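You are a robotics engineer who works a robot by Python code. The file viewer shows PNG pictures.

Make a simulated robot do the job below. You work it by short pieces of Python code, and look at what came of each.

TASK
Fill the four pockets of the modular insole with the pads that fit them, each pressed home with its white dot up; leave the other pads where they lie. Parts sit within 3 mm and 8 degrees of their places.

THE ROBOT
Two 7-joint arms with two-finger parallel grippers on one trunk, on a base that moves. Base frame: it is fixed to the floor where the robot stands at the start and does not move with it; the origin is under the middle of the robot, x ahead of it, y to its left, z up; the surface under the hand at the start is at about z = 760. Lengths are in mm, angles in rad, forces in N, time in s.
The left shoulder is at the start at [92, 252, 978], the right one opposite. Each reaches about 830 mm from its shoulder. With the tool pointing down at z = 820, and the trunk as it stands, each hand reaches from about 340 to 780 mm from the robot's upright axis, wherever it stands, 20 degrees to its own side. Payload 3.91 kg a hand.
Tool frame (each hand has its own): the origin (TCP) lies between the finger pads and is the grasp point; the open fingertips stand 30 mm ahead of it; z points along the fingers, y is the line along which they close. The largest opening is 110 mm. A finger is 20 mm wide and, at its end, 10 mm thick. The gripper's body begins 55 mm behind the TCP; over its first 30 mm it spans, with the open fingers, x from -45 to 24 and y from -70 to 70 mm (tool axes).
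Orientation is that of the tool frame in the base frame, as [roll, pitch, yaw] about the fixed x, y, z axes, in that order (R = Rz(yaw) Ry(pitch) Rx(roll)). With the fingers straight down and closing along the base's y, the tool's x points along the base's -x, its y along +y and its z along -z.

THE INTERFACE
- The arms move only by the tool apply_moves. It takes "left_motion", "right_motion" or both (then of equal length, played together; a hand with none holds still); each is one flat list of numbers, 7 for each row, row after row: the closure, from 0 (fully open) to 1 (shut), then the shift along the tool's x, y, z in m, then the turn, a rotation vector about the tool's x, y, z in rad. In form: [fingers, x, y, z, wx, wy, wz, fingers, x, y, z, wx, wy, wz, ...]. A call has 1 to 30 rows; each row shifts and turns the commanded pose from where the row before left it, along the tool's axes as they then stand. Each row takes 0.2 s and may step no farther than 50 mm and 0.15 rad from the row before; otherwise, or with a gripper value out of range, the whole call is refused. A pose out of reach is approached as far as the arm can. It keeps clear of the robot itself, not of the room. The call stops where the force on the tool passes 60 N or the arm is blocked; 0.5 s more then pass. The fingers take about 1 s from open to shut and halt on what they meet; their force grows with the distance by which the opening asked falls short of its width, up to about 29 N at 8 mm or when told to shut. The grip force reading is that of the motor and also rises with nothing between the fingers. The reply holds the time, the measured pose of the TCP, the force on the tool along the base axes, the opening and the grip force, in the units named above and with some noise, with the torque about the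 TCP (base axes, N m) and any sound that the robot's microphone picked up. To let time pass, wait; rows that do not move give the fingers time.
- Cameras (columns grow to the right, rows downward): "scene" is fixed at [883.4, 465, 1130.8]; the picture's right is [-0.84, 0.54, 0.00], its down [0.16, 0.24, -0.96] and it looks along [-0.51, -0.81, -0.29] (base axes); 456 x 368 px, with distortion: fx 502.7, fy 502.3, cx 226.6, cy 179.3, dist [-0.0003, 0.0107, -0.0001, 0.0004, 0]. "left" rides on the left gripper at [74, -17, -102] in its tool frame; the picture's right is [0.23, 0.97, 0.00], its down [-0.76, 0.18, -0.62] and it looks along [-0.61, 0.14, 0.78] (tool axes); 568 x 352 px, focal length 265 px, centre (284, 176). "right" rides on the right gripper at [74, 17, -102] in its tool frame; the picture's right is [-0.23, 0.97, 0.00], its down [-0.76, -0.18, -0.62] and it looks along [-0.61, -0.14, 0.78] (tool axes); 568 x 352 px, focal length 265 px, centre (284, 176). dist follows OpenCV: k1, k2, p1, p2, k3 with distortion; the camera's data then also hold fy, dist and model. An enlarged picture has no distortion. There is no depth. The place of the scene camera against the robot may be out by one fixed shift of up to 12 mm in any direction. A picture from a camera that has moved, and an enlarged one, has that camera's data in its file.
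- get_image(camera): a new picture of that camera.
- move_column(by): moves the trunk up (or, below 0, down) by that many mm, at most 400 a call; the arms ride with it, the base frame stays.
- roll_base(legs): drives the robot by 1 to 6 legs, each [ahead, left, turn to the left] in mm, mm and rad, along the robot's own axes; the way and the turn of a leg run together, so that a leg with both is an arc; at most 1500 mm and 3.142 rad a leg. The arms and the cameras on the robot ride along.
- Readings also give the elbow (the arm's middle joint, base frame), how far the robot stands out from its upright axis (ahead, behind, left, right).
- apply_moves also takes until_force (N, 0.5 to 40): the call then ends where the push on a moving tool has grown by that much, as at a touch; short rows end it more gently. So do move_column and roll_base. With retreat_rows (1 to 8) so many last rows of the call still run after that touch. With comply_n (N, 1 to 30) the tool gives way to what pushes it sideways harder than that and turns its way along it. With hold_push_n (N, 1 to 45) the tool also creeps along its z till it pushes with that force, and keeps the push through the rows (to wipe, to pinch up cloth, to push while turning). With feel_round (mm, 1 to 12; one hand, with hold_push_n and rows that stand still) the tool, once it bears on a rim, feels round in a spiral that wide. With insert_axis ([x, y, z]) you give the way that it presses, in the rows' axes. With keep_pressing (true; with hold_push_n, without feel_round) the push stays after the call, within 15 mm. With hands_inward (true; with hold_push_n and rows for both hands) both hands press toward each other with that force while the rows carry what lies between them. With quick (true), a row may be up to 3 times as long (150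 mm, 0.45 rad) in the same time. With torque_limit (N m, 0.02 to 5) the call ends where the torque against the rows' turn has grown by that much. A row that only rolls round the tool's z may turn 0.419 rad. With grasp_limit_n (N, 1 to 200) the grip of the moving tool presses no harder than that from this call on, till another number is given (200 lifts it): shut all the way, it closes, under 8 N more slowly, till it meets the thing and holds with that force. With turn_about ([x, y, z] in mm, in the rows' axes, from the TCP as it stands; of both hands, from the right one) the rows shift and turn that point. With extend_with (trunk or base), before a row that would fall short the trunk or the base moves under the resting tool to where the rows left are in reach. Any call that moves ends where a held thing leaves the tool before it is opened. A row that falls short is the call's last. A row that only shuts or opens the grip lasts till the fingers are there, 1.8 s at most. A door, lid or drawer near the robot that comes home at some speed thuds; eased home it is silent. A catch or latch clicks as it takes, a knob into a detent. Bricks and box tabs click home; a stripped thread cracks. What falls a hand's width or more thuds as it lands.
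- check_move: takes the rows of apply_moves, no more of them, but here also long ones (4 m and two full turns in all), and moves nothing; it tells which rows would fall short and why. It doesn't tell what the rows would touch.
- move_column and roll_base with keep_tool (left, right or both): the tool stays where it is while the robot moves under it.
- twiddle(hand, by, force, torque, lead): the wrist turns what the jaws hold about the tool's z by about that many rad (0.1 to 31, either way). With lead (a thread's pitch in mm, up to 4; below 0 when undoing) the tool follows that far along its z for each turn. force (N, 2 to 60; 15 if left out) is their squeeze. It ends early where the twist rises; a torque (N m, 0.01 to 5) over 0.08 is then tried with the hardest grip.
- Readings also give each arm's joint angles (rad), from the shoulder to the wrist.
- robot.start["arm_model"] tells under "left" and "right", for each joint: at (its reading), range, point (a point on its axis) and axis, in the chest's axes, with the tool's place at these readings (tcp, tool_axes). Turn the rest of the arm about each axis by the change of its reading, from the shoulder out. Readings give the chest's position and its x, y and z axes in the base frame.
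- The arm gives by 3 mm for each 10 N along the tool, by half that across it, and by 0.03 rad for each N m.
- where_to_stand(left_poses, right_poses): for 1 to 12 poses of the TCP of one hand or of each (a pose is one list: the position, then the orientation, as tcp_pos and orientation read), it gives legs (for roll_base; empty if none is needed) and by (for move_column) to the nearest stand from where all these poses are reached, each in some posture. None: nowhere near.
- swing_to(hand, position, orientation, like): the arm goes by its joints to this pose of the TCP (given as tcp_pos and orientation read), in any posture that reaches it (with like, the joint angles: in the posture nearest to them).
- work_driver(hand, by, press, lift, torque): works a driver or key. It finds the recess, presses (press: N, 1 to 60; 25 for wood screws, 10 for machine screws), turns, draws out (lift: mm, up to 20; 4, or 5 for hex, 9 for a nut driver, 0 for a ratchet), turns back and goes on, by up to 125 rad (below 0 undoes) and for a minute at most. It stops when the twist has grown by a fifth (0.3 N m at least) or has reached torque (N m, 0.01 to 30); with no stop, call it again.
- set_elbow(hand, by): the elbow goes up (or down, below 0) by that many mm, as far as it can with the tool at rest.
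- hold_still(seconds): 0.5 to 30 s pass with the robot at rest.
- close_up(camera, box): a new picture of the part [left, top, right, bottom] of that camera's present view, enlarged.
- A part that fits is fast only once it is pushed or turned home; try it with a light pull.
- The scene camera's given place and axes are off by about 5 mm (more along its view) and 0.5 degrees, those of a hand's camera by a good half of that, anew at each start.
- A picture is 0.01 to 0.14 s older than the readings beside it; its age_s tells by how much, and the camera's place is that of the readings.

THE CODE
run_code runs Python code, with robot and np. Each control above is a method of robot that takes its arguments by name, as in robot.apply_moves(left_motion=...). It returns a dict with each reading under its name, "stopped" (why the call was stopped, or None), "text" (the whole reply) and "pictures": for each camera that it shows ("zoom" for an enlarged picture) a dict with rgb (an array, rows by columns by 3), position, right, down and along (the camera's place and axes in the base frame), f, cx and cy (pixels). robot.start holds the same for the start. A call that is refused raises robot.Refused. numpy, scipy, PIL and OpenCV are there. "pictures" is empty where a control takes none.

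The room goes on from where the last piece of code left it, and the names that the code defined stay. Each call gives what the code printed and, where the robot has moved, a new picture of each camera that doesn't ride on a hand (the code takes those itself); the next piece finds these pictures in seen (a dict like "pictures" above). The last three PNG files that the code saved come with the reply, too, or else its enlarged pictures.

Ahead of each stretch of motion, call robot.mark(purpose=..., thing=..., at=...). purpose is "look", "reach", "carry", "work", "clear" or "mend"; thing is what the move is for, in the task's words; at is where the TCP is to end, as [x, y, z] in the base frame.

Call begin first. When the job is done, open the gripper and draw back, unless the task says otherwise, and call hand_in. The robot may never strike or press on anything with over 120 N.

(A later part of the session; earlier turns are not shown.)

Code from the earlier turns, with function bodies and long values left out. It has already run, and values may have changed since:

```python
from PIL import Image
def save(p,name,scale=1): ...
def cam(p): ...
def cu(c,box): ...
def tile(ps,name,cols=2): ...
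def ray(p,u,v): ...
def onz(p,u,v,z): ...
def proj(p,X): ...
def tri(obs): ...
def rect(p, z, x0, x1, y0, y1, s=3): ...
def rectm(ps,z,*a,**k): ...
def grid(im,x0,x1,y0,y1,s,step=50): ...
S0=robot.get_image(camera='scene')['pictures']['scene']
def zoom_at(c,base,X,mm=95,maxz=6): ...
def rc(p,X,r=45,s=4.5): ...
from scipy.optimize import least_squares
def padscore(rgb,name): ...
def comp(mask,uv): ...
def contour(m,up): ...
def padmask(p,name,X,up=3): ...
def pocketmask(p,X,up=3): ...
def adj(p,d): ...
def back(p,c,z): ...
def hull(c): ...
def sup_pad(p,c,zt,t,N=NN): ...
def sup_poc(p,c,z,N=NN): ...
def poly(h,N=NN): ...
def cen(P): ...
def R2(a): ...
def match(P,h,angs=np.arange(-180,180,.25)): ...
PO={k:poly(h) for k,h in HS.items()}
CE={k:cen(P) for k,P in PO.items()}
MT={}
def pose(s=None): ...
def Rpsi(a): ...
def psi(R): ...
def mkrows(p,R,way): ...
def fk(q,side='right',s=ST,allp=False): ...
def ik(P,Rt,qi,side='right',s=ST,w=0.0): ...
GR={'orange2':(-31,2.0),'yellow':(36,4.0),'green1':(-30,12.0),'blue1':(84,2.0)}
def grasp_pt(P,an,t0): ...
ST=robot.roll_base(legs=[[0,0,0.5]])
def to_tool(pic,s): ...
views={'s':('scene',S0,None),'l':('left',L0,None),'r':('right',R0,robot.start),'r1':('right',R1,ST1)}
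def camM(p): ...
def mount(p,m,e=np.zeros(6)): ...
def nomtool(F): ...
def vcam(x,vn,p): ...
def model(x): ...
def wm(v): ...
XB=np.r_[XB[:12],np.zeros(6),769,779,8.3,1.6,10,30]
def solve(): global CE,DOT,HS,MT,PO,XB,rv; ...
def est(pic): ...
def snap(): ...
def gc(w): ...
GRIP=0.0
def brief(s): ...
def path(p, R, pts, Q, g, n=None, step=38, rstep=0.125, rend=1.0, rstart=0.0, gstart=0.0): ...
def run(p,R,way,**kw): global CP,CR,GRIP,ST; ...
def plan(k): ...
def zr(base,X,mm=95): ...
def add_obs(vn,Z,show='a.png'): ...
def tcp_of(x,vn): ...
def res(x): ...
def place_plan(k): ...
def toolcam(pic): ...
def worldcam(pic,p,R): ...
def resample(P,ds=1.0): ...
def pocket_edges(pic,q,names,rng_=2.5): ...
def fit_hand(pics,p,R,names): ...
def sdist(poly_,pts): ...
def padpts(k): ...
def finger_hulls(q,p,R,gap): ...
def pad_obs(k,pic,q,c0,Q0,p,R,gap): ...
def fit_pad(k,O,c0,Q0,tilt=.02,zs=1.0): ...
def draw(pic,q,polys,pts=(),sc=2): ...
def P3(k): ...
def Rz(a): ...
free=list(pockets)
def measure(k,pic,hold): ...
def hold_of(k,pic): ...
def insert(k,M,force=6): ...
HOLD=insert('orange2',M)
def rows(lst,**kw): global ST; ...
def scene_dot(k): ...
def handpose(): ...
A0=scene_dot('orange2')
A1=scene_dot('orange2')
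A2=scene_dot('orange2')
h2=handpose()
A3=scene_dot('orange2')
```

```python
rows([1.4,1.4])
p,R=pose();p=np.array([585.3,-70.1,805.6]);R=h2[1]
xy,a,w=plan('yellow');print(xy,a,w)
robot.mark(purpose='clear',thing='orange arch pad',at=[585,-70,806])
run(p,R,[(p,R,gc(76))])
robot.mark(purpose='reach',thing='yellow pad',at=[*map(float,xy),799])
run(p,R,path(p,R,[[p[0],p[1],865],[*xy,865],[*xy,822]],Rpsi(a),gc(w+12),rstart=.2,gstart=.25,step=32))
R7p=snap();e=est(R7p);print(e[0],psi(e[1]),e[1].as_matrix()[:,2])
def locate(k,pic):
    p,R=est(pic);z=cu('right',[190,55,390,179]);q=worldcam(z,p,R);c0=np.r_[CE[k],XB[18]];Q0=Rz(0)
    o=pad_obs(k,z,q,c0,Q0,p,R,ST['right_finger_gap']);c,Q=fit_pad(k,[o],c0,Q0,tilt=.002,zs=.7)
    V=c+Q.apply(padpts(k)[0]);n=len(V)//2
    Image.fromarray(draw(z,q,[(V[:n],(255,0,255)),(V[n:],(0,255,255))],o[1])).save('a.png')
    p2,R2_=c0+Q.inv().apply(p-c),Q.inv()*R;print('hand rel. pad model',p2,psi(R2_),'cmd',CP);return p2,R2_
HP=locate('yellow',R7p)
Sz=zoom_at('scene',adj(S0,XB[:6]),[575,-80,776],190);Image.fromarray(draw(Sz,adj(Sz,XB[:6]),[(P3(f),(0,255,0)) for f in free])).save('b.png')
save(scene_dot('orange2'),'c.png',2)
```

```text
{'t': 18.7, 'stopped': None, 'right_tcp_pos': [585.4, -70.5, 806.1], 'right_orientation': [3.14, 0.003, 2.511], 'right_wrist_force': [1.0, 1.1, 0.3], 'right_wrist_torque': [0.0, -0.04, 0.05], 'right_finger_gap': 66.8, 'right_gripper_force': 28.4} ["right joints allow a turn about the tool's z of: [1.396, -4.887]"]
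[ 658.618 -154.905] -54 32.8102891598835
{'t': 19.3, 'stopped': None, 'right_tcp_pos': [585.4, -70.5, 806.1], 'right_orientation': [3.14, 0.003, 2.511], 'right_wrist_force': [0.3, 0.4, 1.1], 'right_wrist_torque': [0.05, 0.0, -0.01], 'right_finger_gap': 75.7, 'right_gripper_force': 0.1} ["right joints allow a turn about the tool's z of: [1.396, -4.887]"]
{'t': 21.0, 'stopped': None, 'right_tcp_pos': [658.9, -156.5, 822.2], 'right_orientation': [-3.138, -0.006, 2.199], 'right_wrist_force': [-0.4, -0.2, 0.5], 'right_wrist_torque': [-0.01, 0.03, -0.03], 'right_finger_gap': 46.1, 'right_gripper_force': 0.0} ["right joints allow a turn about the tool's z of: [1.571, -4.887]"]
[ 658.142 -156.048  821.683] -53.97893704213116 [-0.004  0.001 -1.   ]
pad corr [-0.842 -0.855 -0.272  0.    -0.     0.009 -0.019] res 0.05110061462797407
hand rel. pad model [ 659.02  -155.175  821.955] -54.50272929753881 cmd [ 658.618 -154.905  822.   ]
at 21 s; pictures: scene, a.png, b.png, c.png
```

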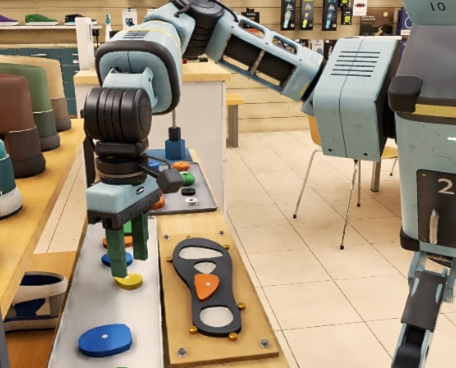

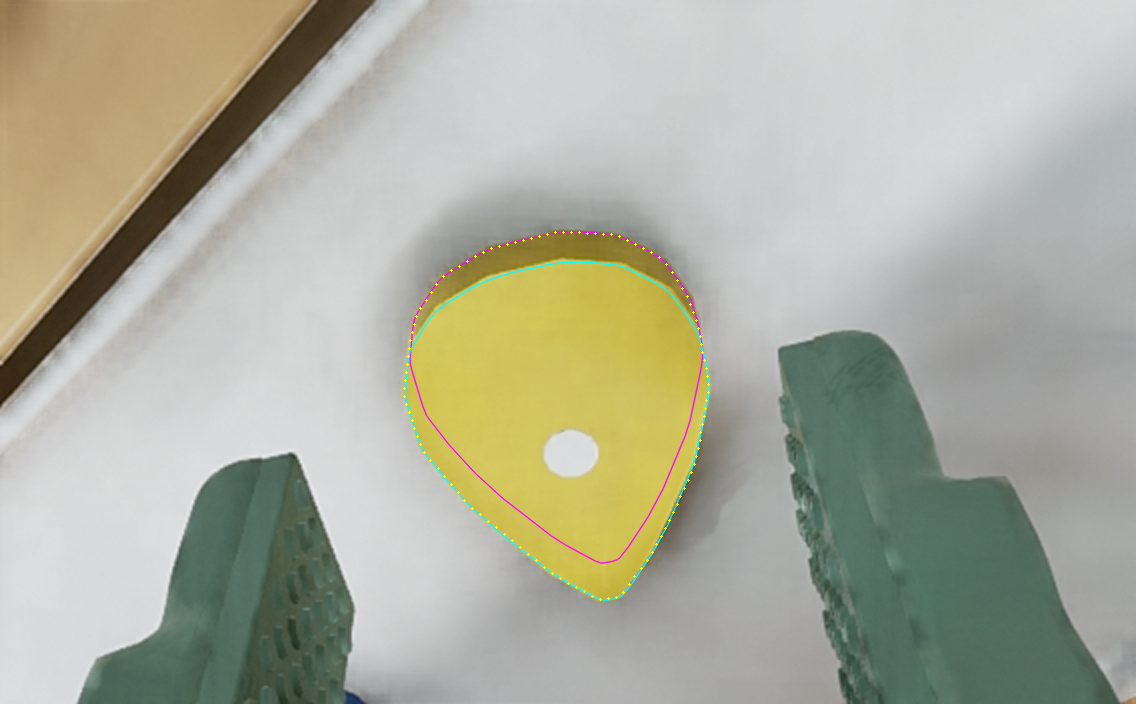

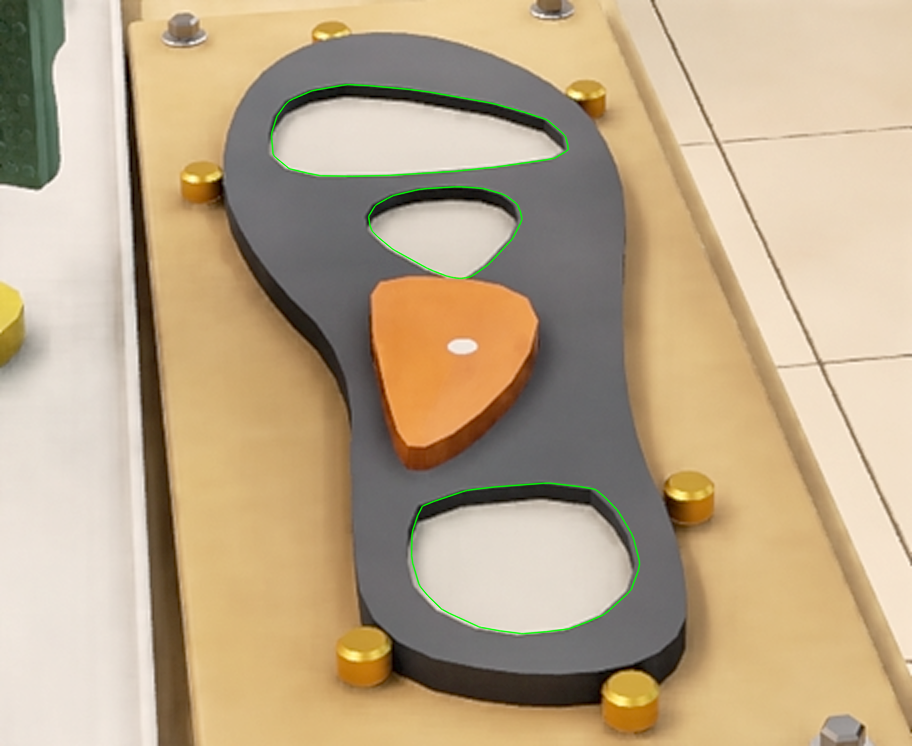

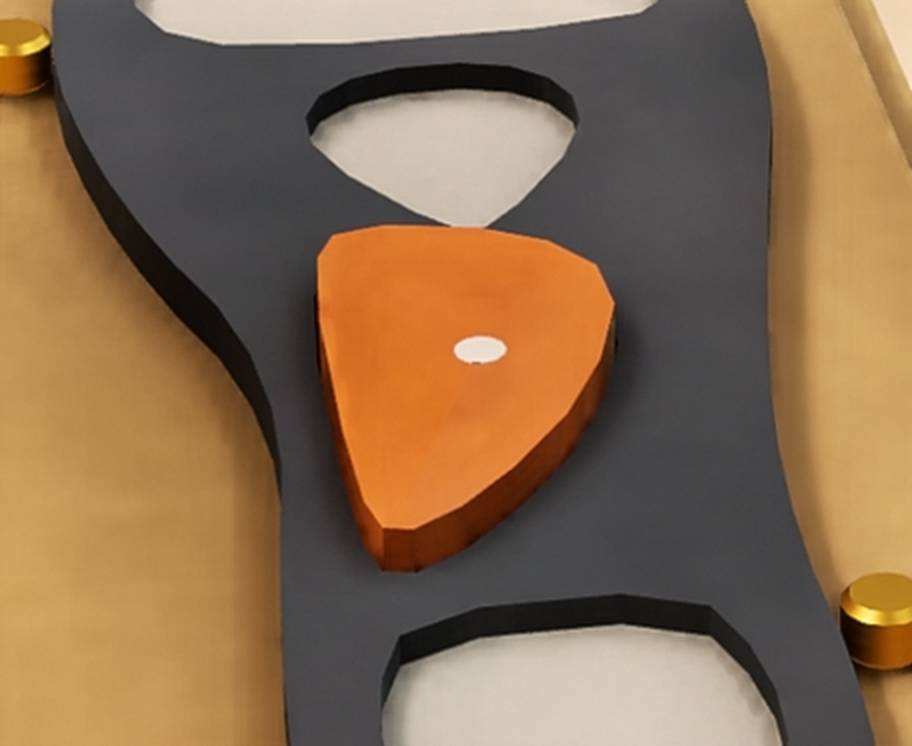

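```python
def grab(k,HP):
    p,R=HP;xy,a,w=plan(k);t=np.array([*xy,XB[18]+4.2+XB[23]])
    way=path(p,R,[[*xy,810],t],Rpsi(a),gc(w+8),n=4)
    run(p,R,way+[(t,Rpsi(a),gc(w+5)),(t,Rpsi(a),1.0)])
    pic=snap();h=locate(k,pic);print('tips over bottom',h[0][2]-XB[23]-XB[18],'est',est(pic)[0])
    return h[1].inv().apply(np.r_[CE[k],XB[18]]-h[0]),h[1].inv()
HOLD=grab('yellow',HP)
```

```text
{'t': 22.9, 'stopped': None, 'right_tcp_pos': [659.2, -155.4, 799.4], 'right_orientation': [3.14, 0.002, 2.21], 'right_wrist_force': [-0.2, -1.0, -0.2], 'right_wrist_torque': [-0.01, 0.02, 0.0], 'right_finger_gap': 32.2, 'right_gripper_force': 28.6} ["right joints allow a turn about the tool's z of: [1.571, -4.887]"]
pad corr [-2.503 -1.124 -0.043  0.    -0.     0.003  0.001] res 0.052383385131393206
hand rel. pad model [ 659.446 -154.725  799.056] -53.561401248690004 cmd [ 658.618 -154.905  798.771]
tips over bottom 4.484419282127988 est [ 656.93  -155.856  799.013]
at 23 s; pictures: scene, a.png
```

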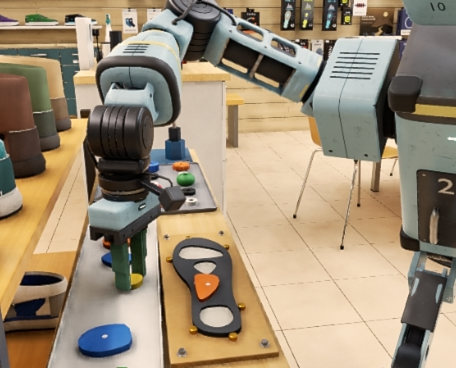

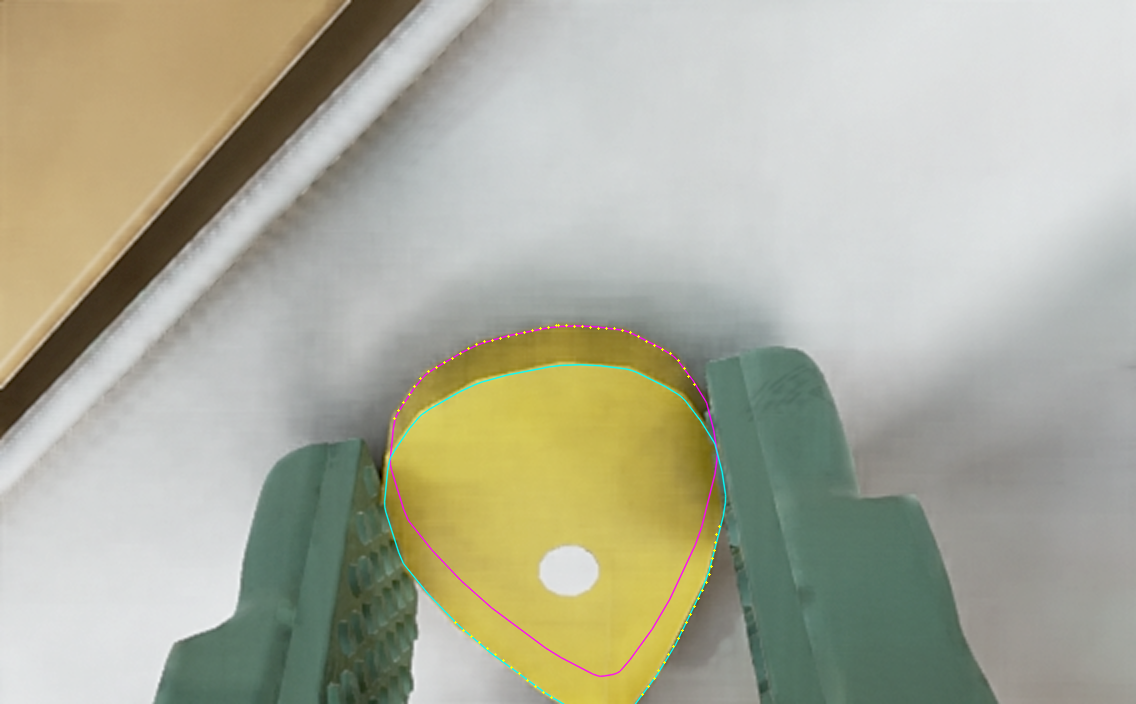

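```python
def carry(k,name,top=850):
    da,s=MT[k];Rt=Rz(da)*HOLD[1].inv();Rt=Rpsi(psi(Rt));t=np.r_[s[:2],XB[19]+9]-Rt.apply(HOLD[0])
    R=HOLD[1].inv();p=np.r_[CE[k],XB[18]]-R.apply(HOLD[0]);p=(p+CP)/2
    robot.mark(purpose='carry',thing=name,at=[float(t[0]),float(t[1]),805])
    run(p,R,path(p,R,[[p[0],p[1],top],[t[0],t[1],top+10],t],Rt,1.0,rstart=.13,rend=.95,rstep=.148))
    return measure(k,snap(),HOLD)
M=carry('yellow','yellow pad')
```

```text
{'t': 27.8, 'stopped': None, 'right_tcp_pos': [547.4, -130.5, 817.5], 'right_orientation': [3.139, -0.003, -1.959], 'right_wrist_force': [0.5, 1.1, 0.2], 'right_wrist_torque': [-0.01, 0.02, 0.0], 'right_finger_gap': 32.2, 'right_gripper_force': 29.0} ["right joints allow a turn about the tool's z of: [3.316, -2.967]"]
hand corr [-0.982  0.77   0.521 -0.     0.001 -0.001] {'fore': (224, -0.01, 0.05), 'met': (76, 0.01, 0.05)}
pad corr [-0.169 -0.652  0.848  0.004 -0.016 -0.009  0.012] res 0.07425507353494049
hand [ 546.098 -131.197  817.561] 67.76135028369896 pad [ 547.899 -128.87   783.949] over top 9.284959610813075 need xy [2.085 0.356] need rot deg [-0.082  0.677  0.356] tips over pad bottom 3.6544781168842064
at 28 s; pictures: scene, a.png, b.png
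```

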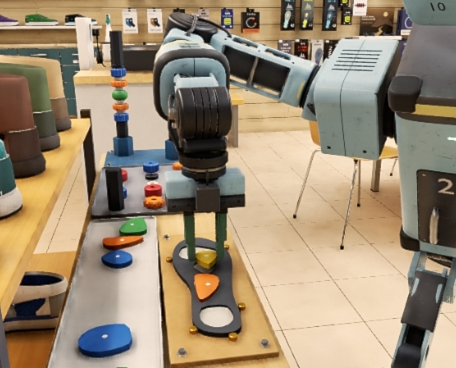

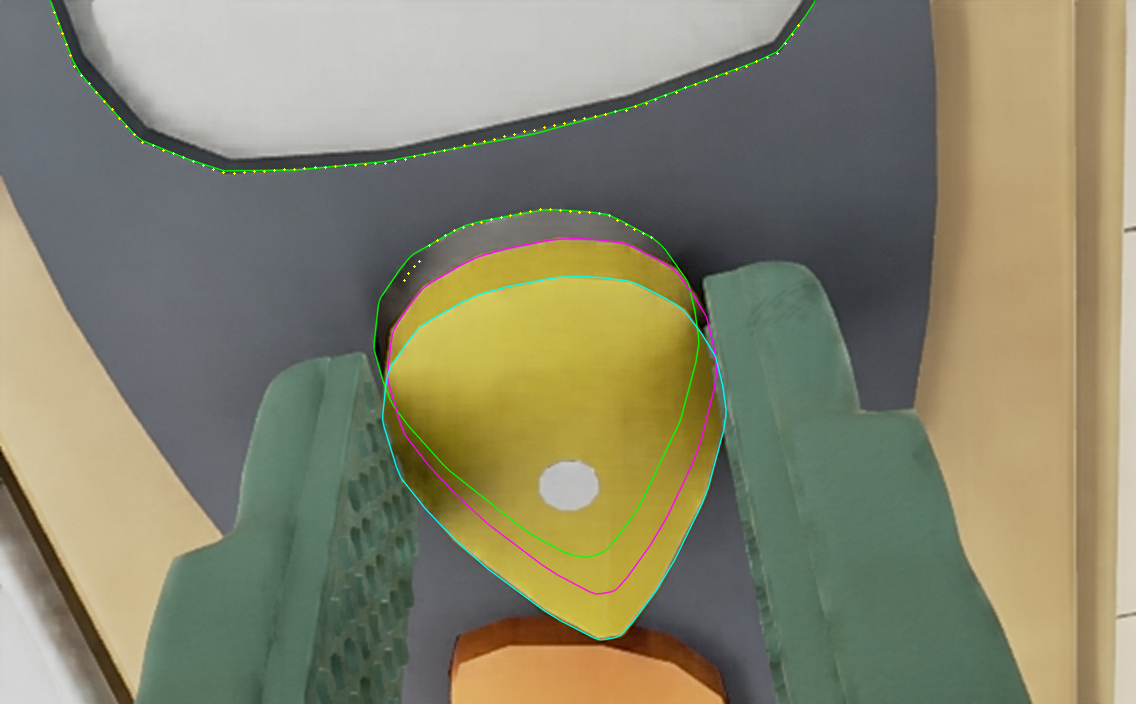

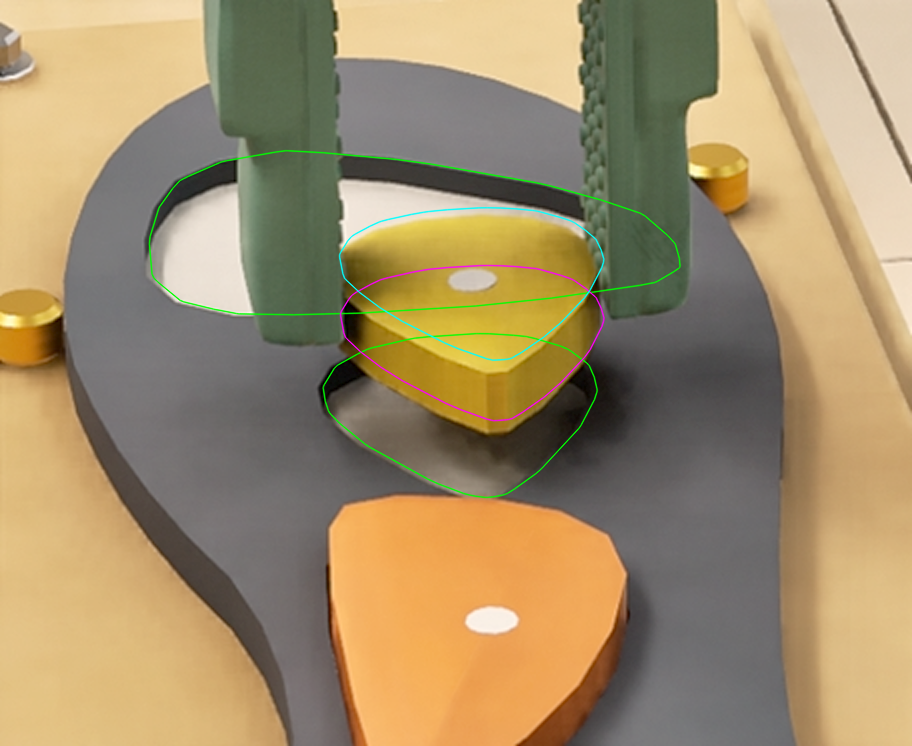

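```python
def scene_fit(Sz):
    q0=adj(Sz,XB[:6]);e=pocket_edges(Sz,q0,free,1.5)
    if len(e)<20: return q0
    uv,X,n,kk=[np.array(v) for v in zip(*e)];mk=lambda x:adj(q0,np.r_[x,0,0,0,0])
    s=least_squares(lambda x:np.r_[((back(mk(x),uv,XB[19])-X)*n).sum(1)/.3,x],np.zeros(2),loss='cauchy');print('scene shift',s.x,len(e));return mk(s.x)
def measure(k,pic,hold):
    zs=[cu('right',b) for b in ([190,75,390,199],[0,0,284,176],[284,0,568,176],[0,100,284,276],[284,80,568,256])]
    if k=='green1': zs[0]=cu('right',[170,75,410,224])
    (p,R),E=fit_hand(zs,*est(pic),free);da,s=MT[k]
    c0,Q0=p+R.apply(hold[0]),R*hold[1];q=worldcam(zs[0],p,R)
    o=pad_obs(k,zs[0],q,c0,Q0,p,R,ST['right_finger_gap'])
    Sz=zoom_at('scene',adj(S0,XB[:6]),[*s[:2],780],100);qs=scene_fit(Sz)
    O=[o]
    try:
        o2=pad_obs(k,Sz,qs,c0,Q0,p,R,ST['right_finger_gap']);V,D=padpts(k)
        ok=abs(sdist(proj(qs,c0+Q0.apply(V)),o2[1]))<1.5*o2[3];dok=np.linalg.norm(proj(qs,c0+Q0.apply(D))-o2[2])<2*o2[3] and all(sdist(h,o2[2][None])[0]>2*o2[3] for h in finger_hulls(qs,p,R,ST['right_finger_gap']))
        print('scene pts',ok.sum(),len(ok),dok);O.append((o2[0],o2[1][ok],o2[2] if dok else None,o2[3]))
    except Exception as ex: print('scene fail',ex)
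    c,Q=fit_pad(k,O,c0,Q0,zs=.5)
    print('hand',p,psi(R),'cmd',CP,'pad',c,'over top',c[2]-XB[19],'need xy',s[:2]-c[:2],'need rot deg',np.degrees((Rz(da)*Q.inv()).as_rotvec()),'tips over pad bottom',p[2]-XB[23]-c[2])
    V=c+Q.apply(padpts(k)[0]);n=len(V)//2;pl=[(P3(f),(0,255,0)) for f in free]+[(V[:n],(255,0,255)),(V[n:],(0,255,255))]
    Image.fromarray(draw(zs[0],q,pl,o[1])).save('a.png');Image.fromarray(draw(Sz,qs,pl,O[1][1] if len(O)>1 else ())).save('b.png')
    return p,R,c,Q
R8p=robot.get_image(camera='right')['pictures']['right']
M=measure('yellow',R8p,HOLD)
```

```text
hand corr [-0.993  0.774  0.54  -0.     0.001 -0.   ] {'fore': (217, -0.01, 0.06), 'met': (73, 0.01, 0.05)}
scene shift [-0.5    0.292] 88
scene pts 63 63 True
pad corr [ 0.255 -0.105 -0.317  0.001 -0.011 -0.003  0.167] res 0.09521354990079452
hand [ 546.087 -131.194  817.58 ] 67.77014689251973 cmd [ 547.841 -131.471  818.116] pad [ 548.307 -128.32   782.803] over top 8.138790838602176 need xy [ 1.677 -0.194] need rot deg [0.135 0.384 0.01 ] tips over pad bottom 4.819814369532992
at 28 s; pictures: a.png, b.png
```

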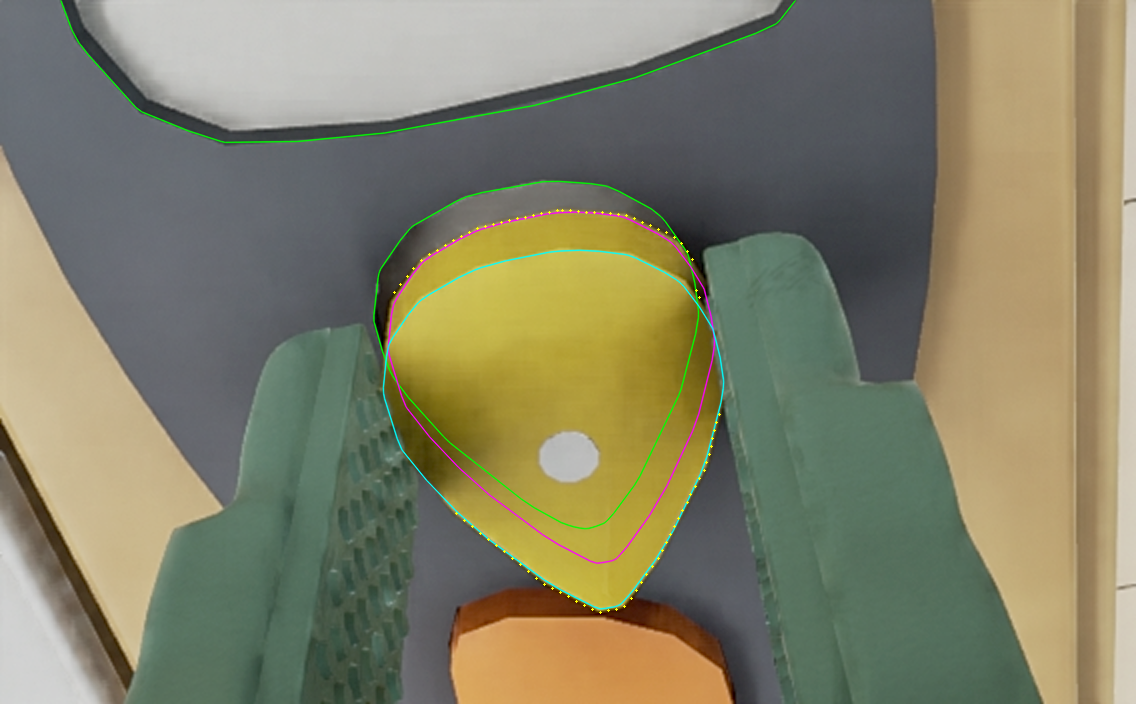

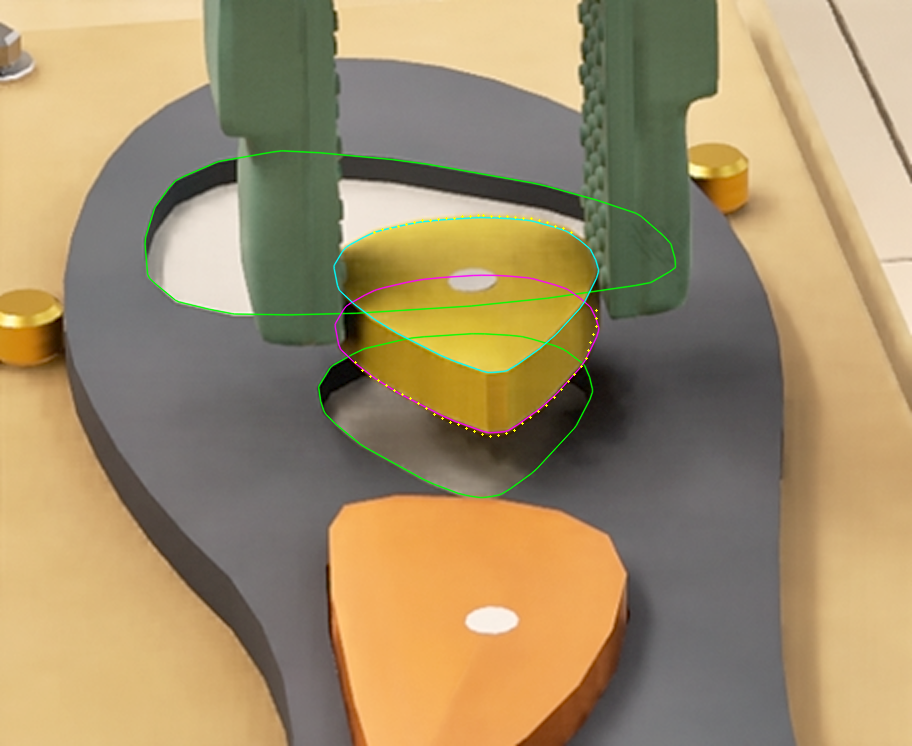

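```python
def insert(k,M,force=8):
    p,R,c,Q=M;da,s=MT[k];dz=Rz(np.degrees((Rz(da)*Q.inv()).as_rotvec()[2]))
    t=np.r_[s[:2],XB[19]]+dz.apply(p-c);h=c[2]-XB[19]
    hs=[h*.62,h*.3,.8,-.7,-2,-3.2,-4.3,-5.3,-6.3,-7.3,-8.3,-9.3]
    run(p,R,[(t+[0,0,z],dz*R,1.0) for z in hs],until_force=force)
    return R.inv().apply(c-p),R.inv()*Q
robot.mark(purpose='work',thing='yellow pad',at=[548,-131,806])
HOLD=insert('yellow',M)
h1=handpose();A0=scene_dot('yellow');tile([h1[2],A0],'a.png')
```

```text
{'t': 30.8, 'stopped': "stopped in row 12 (right hand): the force on the tool changed by as much as was asked; the commanded pose now lies on the row's line, as far along as the tool got", 'right_tcp_pos': [548.7, -131.3, 806.0], 'right_orientation': [3.141, -0.001, -1.961], 'right_wrist_force': [-0.5, 0.4, 1.4], 'right_wrist_torque': [-0.05, -0.05, -0.03], 'right_finger_gap': 32.2, 'right_gripper_force': 28.8} ["right joints allow a turn about the tool's z of: [3.316, -2.967]", 'heard: snap', "stopped in row 12 (right hand): the force on the tool changed by as much as was asked; the commanded pose now lies on the row's line, as far along as the tool got"]
hand corr [-1.159 -0.951  0.636 -0.     0.     0.001] {'fore': (259, -0.0, 0.05)}
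hand [ 548.114 -131.245  806.259] 67.62586023474569 pad bottom -3.1789950494070354
at 31 s; pictures: scene, a.png
```

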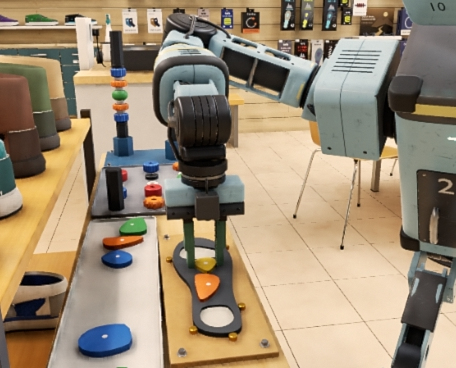

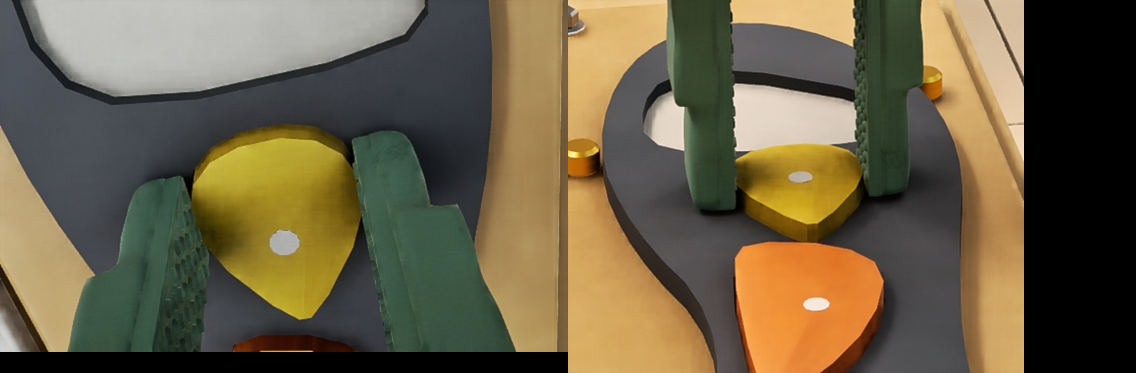

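```python
free.remove('met')
rows([-1.1,-1.1])
h2=handpose();A1=scene_dot('yellow');tile([A0,A1],'a.png')
```

```text
{'t': 31.7, 'stopped': None, 'right_tcp_pos': [550.0, -131.2, 807.3], 'right_orientation': [3.139, -0.003, -1.961], 'right_wrist_force': [0.5, -0.1, 0.3], 'right_wrist_torque': [0.01, 0.04, 0.02], 'right_finger_gap': 32.2, 'right_gripper_force': 29.0} ["right joints allow a turn about the tool's z of: [3.316, -2.967]"]
hand corr [-0.391  1.016 -0.859  0.     0.    -0.001] {'fore': (259, 0.0, 0.05)}
hand [ 548.222 -131.183  806.296] 67.67750497728687 pad bottom -3.1445804451698223
at 32 s; pictures: scene, a.png
```

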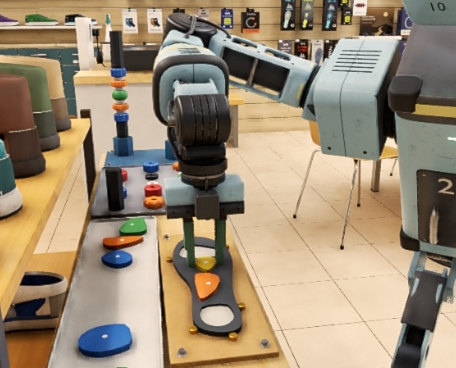

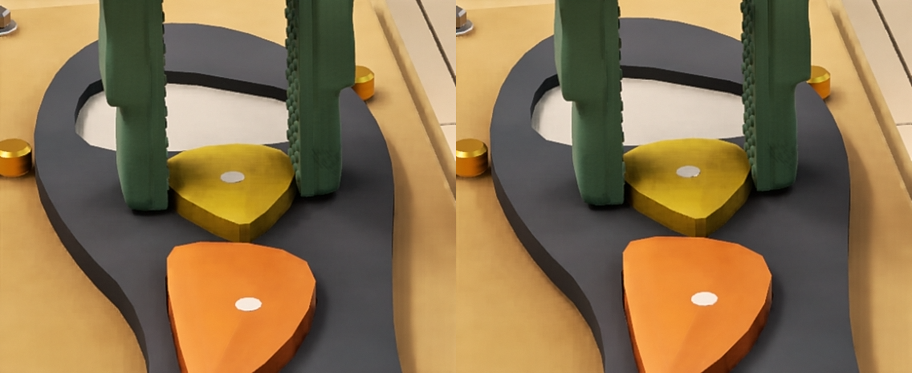

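```python
def release_and_reach(name,h,k,name2,down=1.7,extra=9,op=8):
    rows([down/2,down/2]);p,R=h[0],h[1]
    robot.mark(purpose='clear',thing=name,at=[*map(float,p)])
    run(p,R,[(p,R,gc(ST['right_finger_gap']+op))])
    xy,a,w=plan(k);print(xy,a,w)
    robot.mark(purpose='reach',thing=name2,at=[*map(float,xy),799])
    run(p,R,path(p,R,[[p[0],p[1],835],[p[0],p[1],870],[*xy,870],[*xy,822]],Rpsi(a),gc(w+extra),rstart=.2,gstart=.25,step=32))
    return locate(k,snap())
def locate(k,pic):
    p,R=est(pic);z=cu('right',[160,55,420,216]);q=worldcam(z,p,R);c0=np.r_[CE[k],XB[18]];Q0=Rz(0)
    o=pad_obs(k,z,q,c0,Q0,p,R,ST['right_finger_gap']);c,Q=fit_pad(k,[o],c0,Q0,tilt=.002,zs=.7)
    V=c+Q.apply(padpts(k)[0]);n=len(V)//2
    Image.fromarray(draw(z,q,[(V[:n],(255,0,255)),(V[n:],(0,255,255))],o[1])).save('a.png')
    p2,R2_=c0+Q.inv().apply(p-c),Q.inv()*R;print('hand rel. pad model',p2,psi(R2_),'cmd',CP);return p2,R2_
GR['green1']=(-30,13.0)
HP=release_and_reach('yellow pad',h1,'green1','green forefoot pad')
P=PO['green1']-CE['green1']
for an in range(-38,-18,2):
    n=np.array([np.cos(np.radians(an)),np.sin(np.radians(an))]);t=np.array([-n[1],n[0]]);d=P@n
    A=(P@t)[d>d.max()-.25];Bq=(P@t)[d<d.min()+.25];print(an,round(np.ptp(d),2),np.round([A.min(),A.max(),Bq.min(),Bq.max()],1))
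save(scene_dot('yellow'),'b.png',2)
```

```text
{'t': 32.3, 'stopped': None, 'right_tcp_pos': [549.5, -132.1, 806.8], 'right_orientation': [3.139, -0.003, -1.961], 'right_wrist_force': [-0.1, 0.4, -0.4], 'right_wrist_torque': [0.03, -0.06, -0.01], 'right_finger_gap': 32.2, 'right_gripper_force': 28.8} ["right joints allow a turn about the tool's z of: [3.316, -2.967]"]
{'t': 32.8, 'stopped': None, 'right_tcp_pos': [549.4, -132.1, 806.9], 'right_orientation': [3.139, -0.001, -1.961], 'right_wrist_force': [-0.3, -0.1, 0.5], 'right_wrist_torque': [-0.01, 0.01, 0.03], 'right_finger_gap': 40.0, 'right_gripper_force': 0.0} ["right joints allow a turn about the tool's z of: [3.316, -2.967]"]
[ 584.213 -328.258] 60 48.850596410597404
{'t': 35.2, 'stopped': None, 'right_tcp_pos': [584.7, -328.2, 820.2], 'right_orientation': [-3.141, 0.004, -2.094], 'right_wrist_force': [0.3, 0.1, -0.1], 'right_wrist_torque': [0.03, 0.0, 0.02], 'right_finger_gap': 56.7, 'right_gripper_force': 0.1} ["right joints allow a turn about the tool's z of: [3.316, -2.443]"]
pad corr [ 1.828  1.076 -0.279  0.     0.     0.003 -0.016] res 0.06928825887597241
hand rel. pad model [ 583.999 -328.449  822.093] 59.915455633731824 cmd [ 584.213 -328.258  822.   ]
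-38 49.26 [ 6.   6.8 10.4 13.3]
-36 49.04 [ 5.2 15.  11.3 14.2]
-34 48.93 [ 4.4 14.2 12.2 15. ]
-32 48.92 [13.4 18.5 13.1 14.9]
-30 48.85 [12.5 18.5 13.9 15.7]
-28 48.95 [11.7 17.7 14.8 16.6]
-26 48.99 [15.9 16.8  6.8 17.4]
-24 49.12 [15.  16.2  7.7 16.4]
-22 49.34 [14.  15.3  2.8  8.4]
-20 49.51 [13.1 14.4  3.5  9.2]
at 35 s; pictures: scene, a.png, b.png
```

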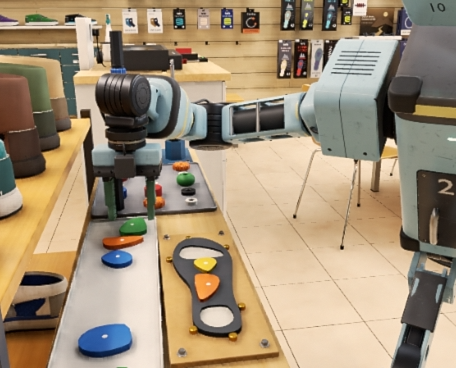

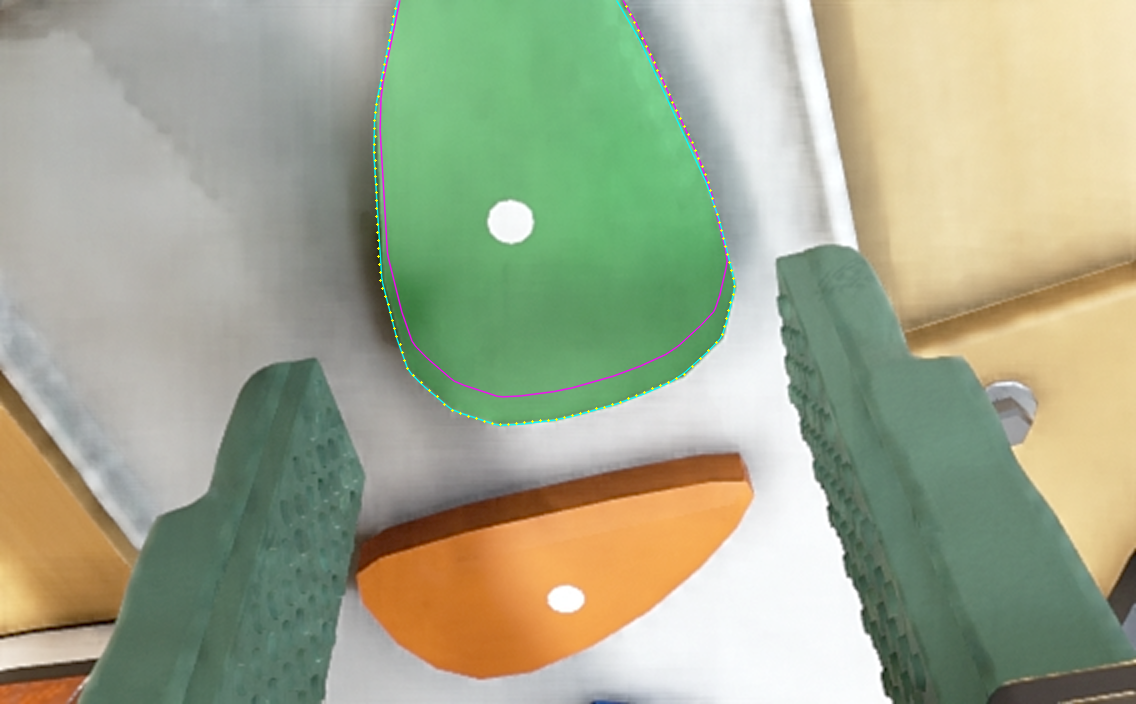

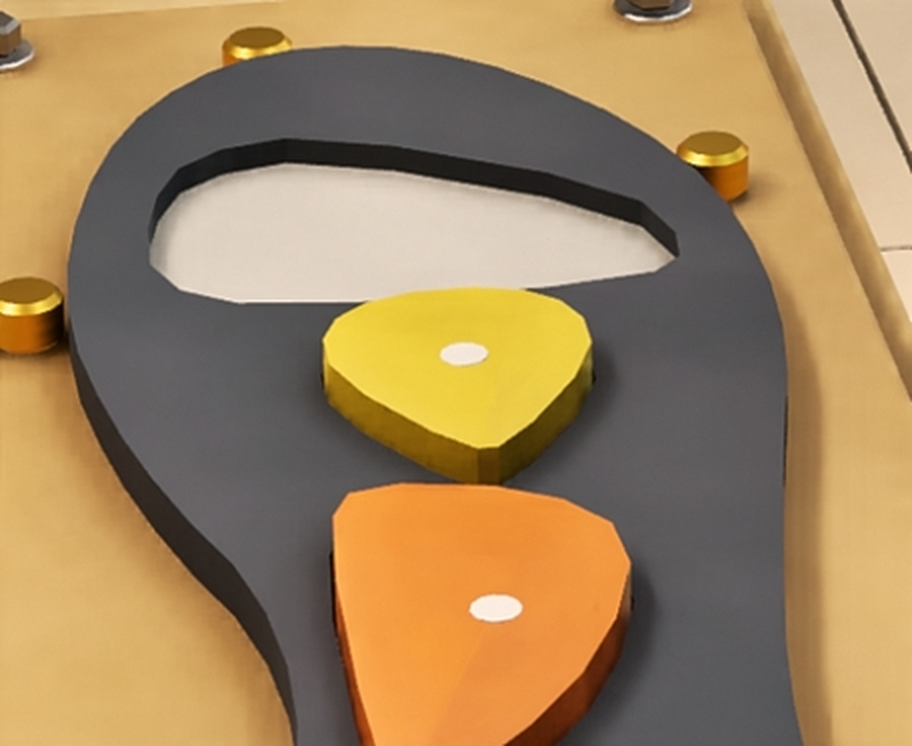

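```python
print('elbow',ST['right_elbow'],'rods',onz(adj(S0,XB[:6]),123,153,770),onz(adj(S0,XB[:6]),176,157,770))
def clearance(k,others,op):
    xy,a=place_plan(k);w=plan(k)[2];R=Rpsi(a)
    F=(np.r_[xy,0]+R.apply([[x_,sy*(w/2+y_),0] for sy in(-1,1) for x_ in np.linspace(-10,10,11) for y_ in np.linspace(0,10+op/2,8)]))[:,:2]
    return {o:round(float(sdist(PO[o],F).min()),1) for o in others},[round(float(np.linalg.norm(F-g,axis=1).min()-4.5),1) for g in ([582,-186],[563,-12],[608,38],[641,0])]
cl=clearance('green1',['met'],6);print(cl,clearance('blue1',['arch'],8))
if min(cl[0].values())>2: HOLD=grab('green1',HP)
```

```text
elbow [335.4, -471.2, 905.1] rods [ 398.771 -855.122  770.   ] [ 293.307 -733.468  770.   ]
({'met': 2.4}, [16.5, 131.5, 187.6, 164.2]) ({'arch': 10.5}, [142.6, 7.4, 14.0, 7.4])
{'t': 37.4, 'stopped': None, 'right_tcp_pos': [585.9, -329.2, 797.9], 'right_orientation': [-3.14, -0.007, -2.091], 'right_wrist_force': [0.0, 0.3, -0.3], 'right_wrist_torque': [0.01, 0.01, 0.01], 'right_finger_gap': 47.2, 'right_gripper_force': 28.9} ["right joints allow a turn about the tool's z of: [3.316, -2.443]"]
pad corr [ 3.516 -0.3   -1.813  0.    -0.    -0.024 -0.035] res 0.061839168294032215
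hand rel. pad model [ 583.295 -327.409  799.44 ] 61.48042719859258 cmd [ 584.213 -328.258  798.771]
tips over bottom 4.86901341412306 est [ 587.102 -327.851  797.628]
at 37 s; pictures: scene, a.png
```

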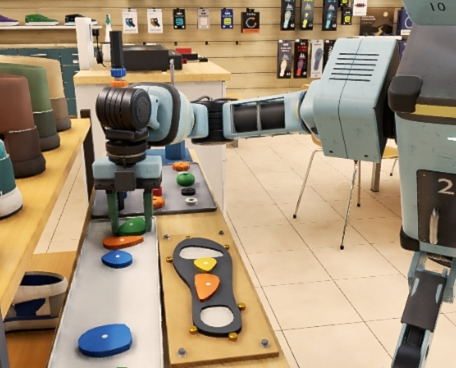

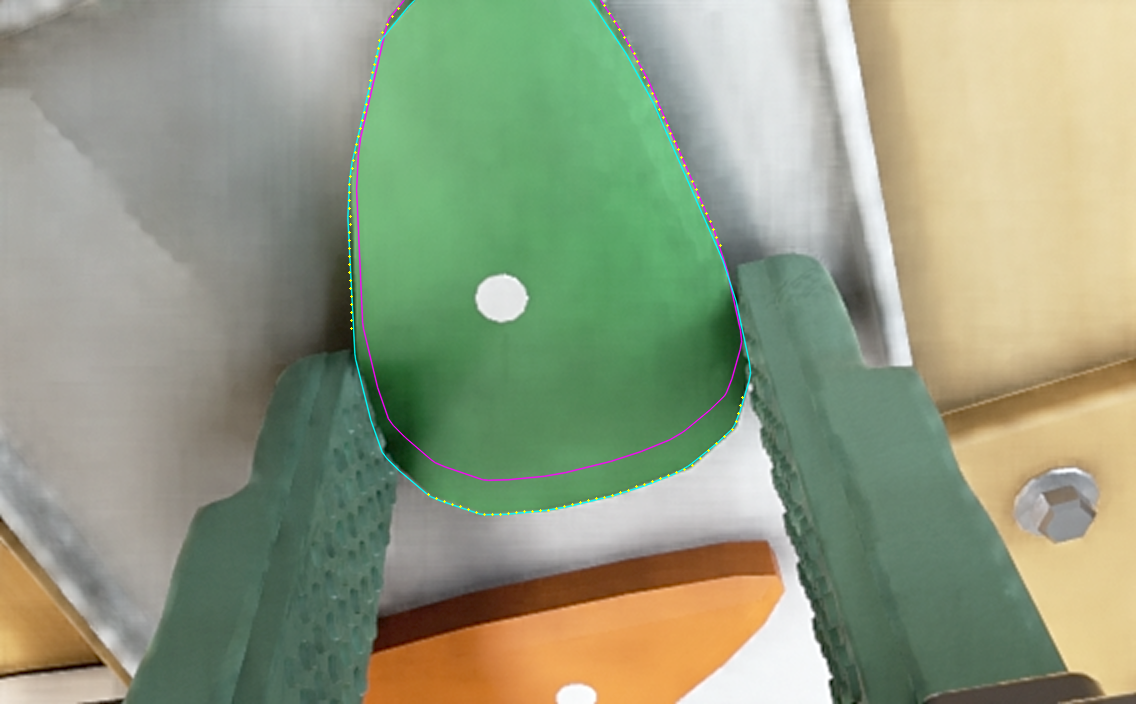

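```python
print(ST['right_elbow'],ST['right_joint angles'],ST['chest position'],ST['trunk travel left (down, up)'])
for v in ('r2','r3'): print(views[v][2]['right_elbow'],views[v][2]['right_joint angles'])
save(cu('scene',[80,60,330,260]),'a.png',2)
```

```text
[328.7, -479.8, 908.1] [-0.031, 1.278, 0.909, 1.932, 1.422, -1.85, -0.422] [66.2, 36.8, 989.3] [-237.0, 277.0]
[484.7, -301.6, 1103.4] [-0.244, 2.265, 0.642, 1.484, 2.039, -1.276, -0.19]
[491.6, -301.2, 1086.1] [-0.309, 2.257, 0.634, 1.503, 2.005, -1.192, -0.202]
at 37 s; pictures: a.png
```

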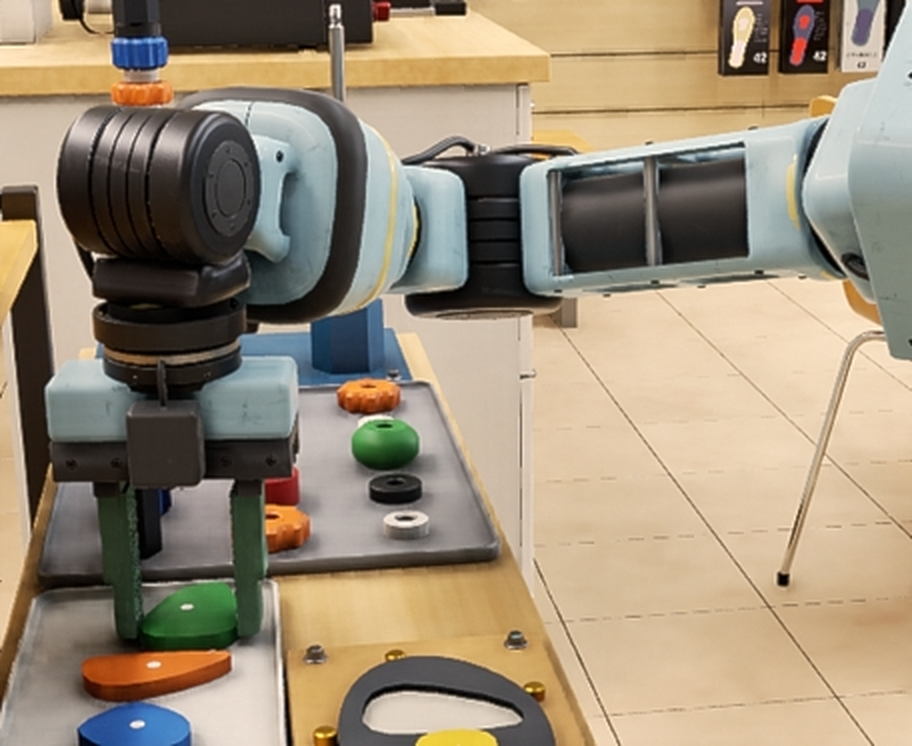

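```python
def brief(s): print({k:s[k] for k in ('t','right_tcp_pos','right_orientation','right_wrist_force','right_wrist_torque','right_finger_gap','right_gripper_force','right_elbow','right_joint angles')},[l for l in s['text'].split('\n') if not l.startswith(('left','right','t:','trunk','robot x','stands','chest'))],s['stopped'] and 'STOP')
def carry(k,name,top=850):
    da,s=MT[k];Rt=Rz(da)*HOLD[1].inv();Rt=Rpsi(psi(Rt));t=np.r_[s[:2],XB[19]+9]-Rt.apply(HOLD[0])
    p,R=pose();p=(p+CP)/2
    way=path(p,R,[[p[0],p[1],top],[t[0],t[1],top+10],t],Rt,1.0,rstart=.13,rend=.95,rstep=.148,step=30)
    tx=robot.check_move(right_motion=mkrows(p,R,way))['text'];print(tx);assert 'every row' in tx
    robot.mark(purpose='carry',thing=name,at=[float(t[0]),float(t[1]),805])
    run(p,R,way)
carry('green1','green forefoot pad')
def measure(k,pic,hold):
    zs=[cu('right',b) for b in ([190,75,390,199],[0,0,284,176],[284,0,568,176],[0,100,284,276],[284,80,568,256])]
    if k=='green1': zs[0]=cu('right',[150,25,410,186])
    (p,R),E=fit_hand(zs,*est(pic),free);da,s=MT[k]
    c0,Q0=p+R.apply(hold[0]),R*hold[1];q=worldcam(zs[0],p,R)
    o=pad_obs(k,zs[0],q,c0,Q0,p,R,ST['right_finger_gap'])
    Sz=zoom_at('scene',adj(S0,XB[:6]),[*s[:2],780],100);qs=scene_fit(Sz)
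    O=[o]
    try:
        o2=pad_obs(k,Sz,qs,c0,Q0,p,R,ST['right_finger_gap']);V,D=padpts(k)
        ok=abs(sdist(proj(qs,c0+Q0.apply(V)),o2[1]))<1.5*o2[3];dok=np.linalg.norm(proj(qs,c0+Q0.apply(D))-o2[2])<2*o2[3] and all(sdist(h,o2[2][None])[0]>2*o2[3] for h in finger_hulls(qs,p,R,ST['right_finger_gap']))
        print('scene pts',ok.sum(),len(ok),dok);O.append((o2[0],o2[1][ok],o2[2] if dok else None,o2[3]))
    except Exception as ex: print('scene fail',ex)
    c,Q=fit_pad(k,O,c0,Q0,zs=.5)
    print('hand',p,psi(R),'cmd',CP,'pad',c,'over top',c[2]-XB[19],'need xy',s[:2]-c[:2],'need rot deg',np.degrees((Rz(da)*Q.inv()).as_rotvec()),'tips over pad bottom',p[2]-XB[23]-c[2])
    V=c+Q.apply(padpts(k)[0]);n=len(V)//2;pl=[(P3(f),(255,0,0)) for f in free]+[(V[:n],(255,0,255)),(V[n:],(0,255,255))]
    Image.fromarray(draw(zs[0],q,pl,o[1])).save('a.png');Image.fromarray(draw(Sz,qs,pl,O[1][1] if len(O)>1 else ())).save('b.png')
    Image.fromarray(draw(pic,worldcam(pic,p,R),pl)).save('c.png')
    return p,R,c,Q
R9p=snap();M=measure('green1',R9p,HOLD)
```

```text
every row is in reach
{'t': 41.6, 'right_tcp_pos': [545.1, -183.5, 819.3], 'right_orientation': [3.138, -0.005, 2.495], 'right_wrist_force': [-0.7, 1.1, -1.0], 'right_wrist_torque': [0.0, 0.02, 0.0], 'right_finger_gap': 47.2, 'right_gripper_force': 28.9, 'right_elbow': [392.4, -449.8, 991.4], 'right_joint angles': [-0.003, 1.609, 0.735, 2.194, 1.649, -1.618, 1.794]} [] None
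hand corr [ 0.732  1.464 -0.008  0.    -0.    -0.001] {'fore': (8, 0.0, 0.09)}
scene shift [-0.198 -0.129] 33
scene pts 85 85 True
pad corr [ 0.126  0.257 -0.343  0.006 -0.016  0.005  0.172] res 0.08612203403928288
hand [ 546.04  -182.162  820.148] -37.05319883098507 cmd [ 545.4   -182.659  818.571] pad [ 535.163 -174.445  784.965] over top 10.300917333192729 need xy [-0.677 -0.939] need rot deg [-0.506  1.098 -0.271] tips over pad bottom 5.225367062502983
at 42 s; pictures: scene, a.png, b.png, c.png
```

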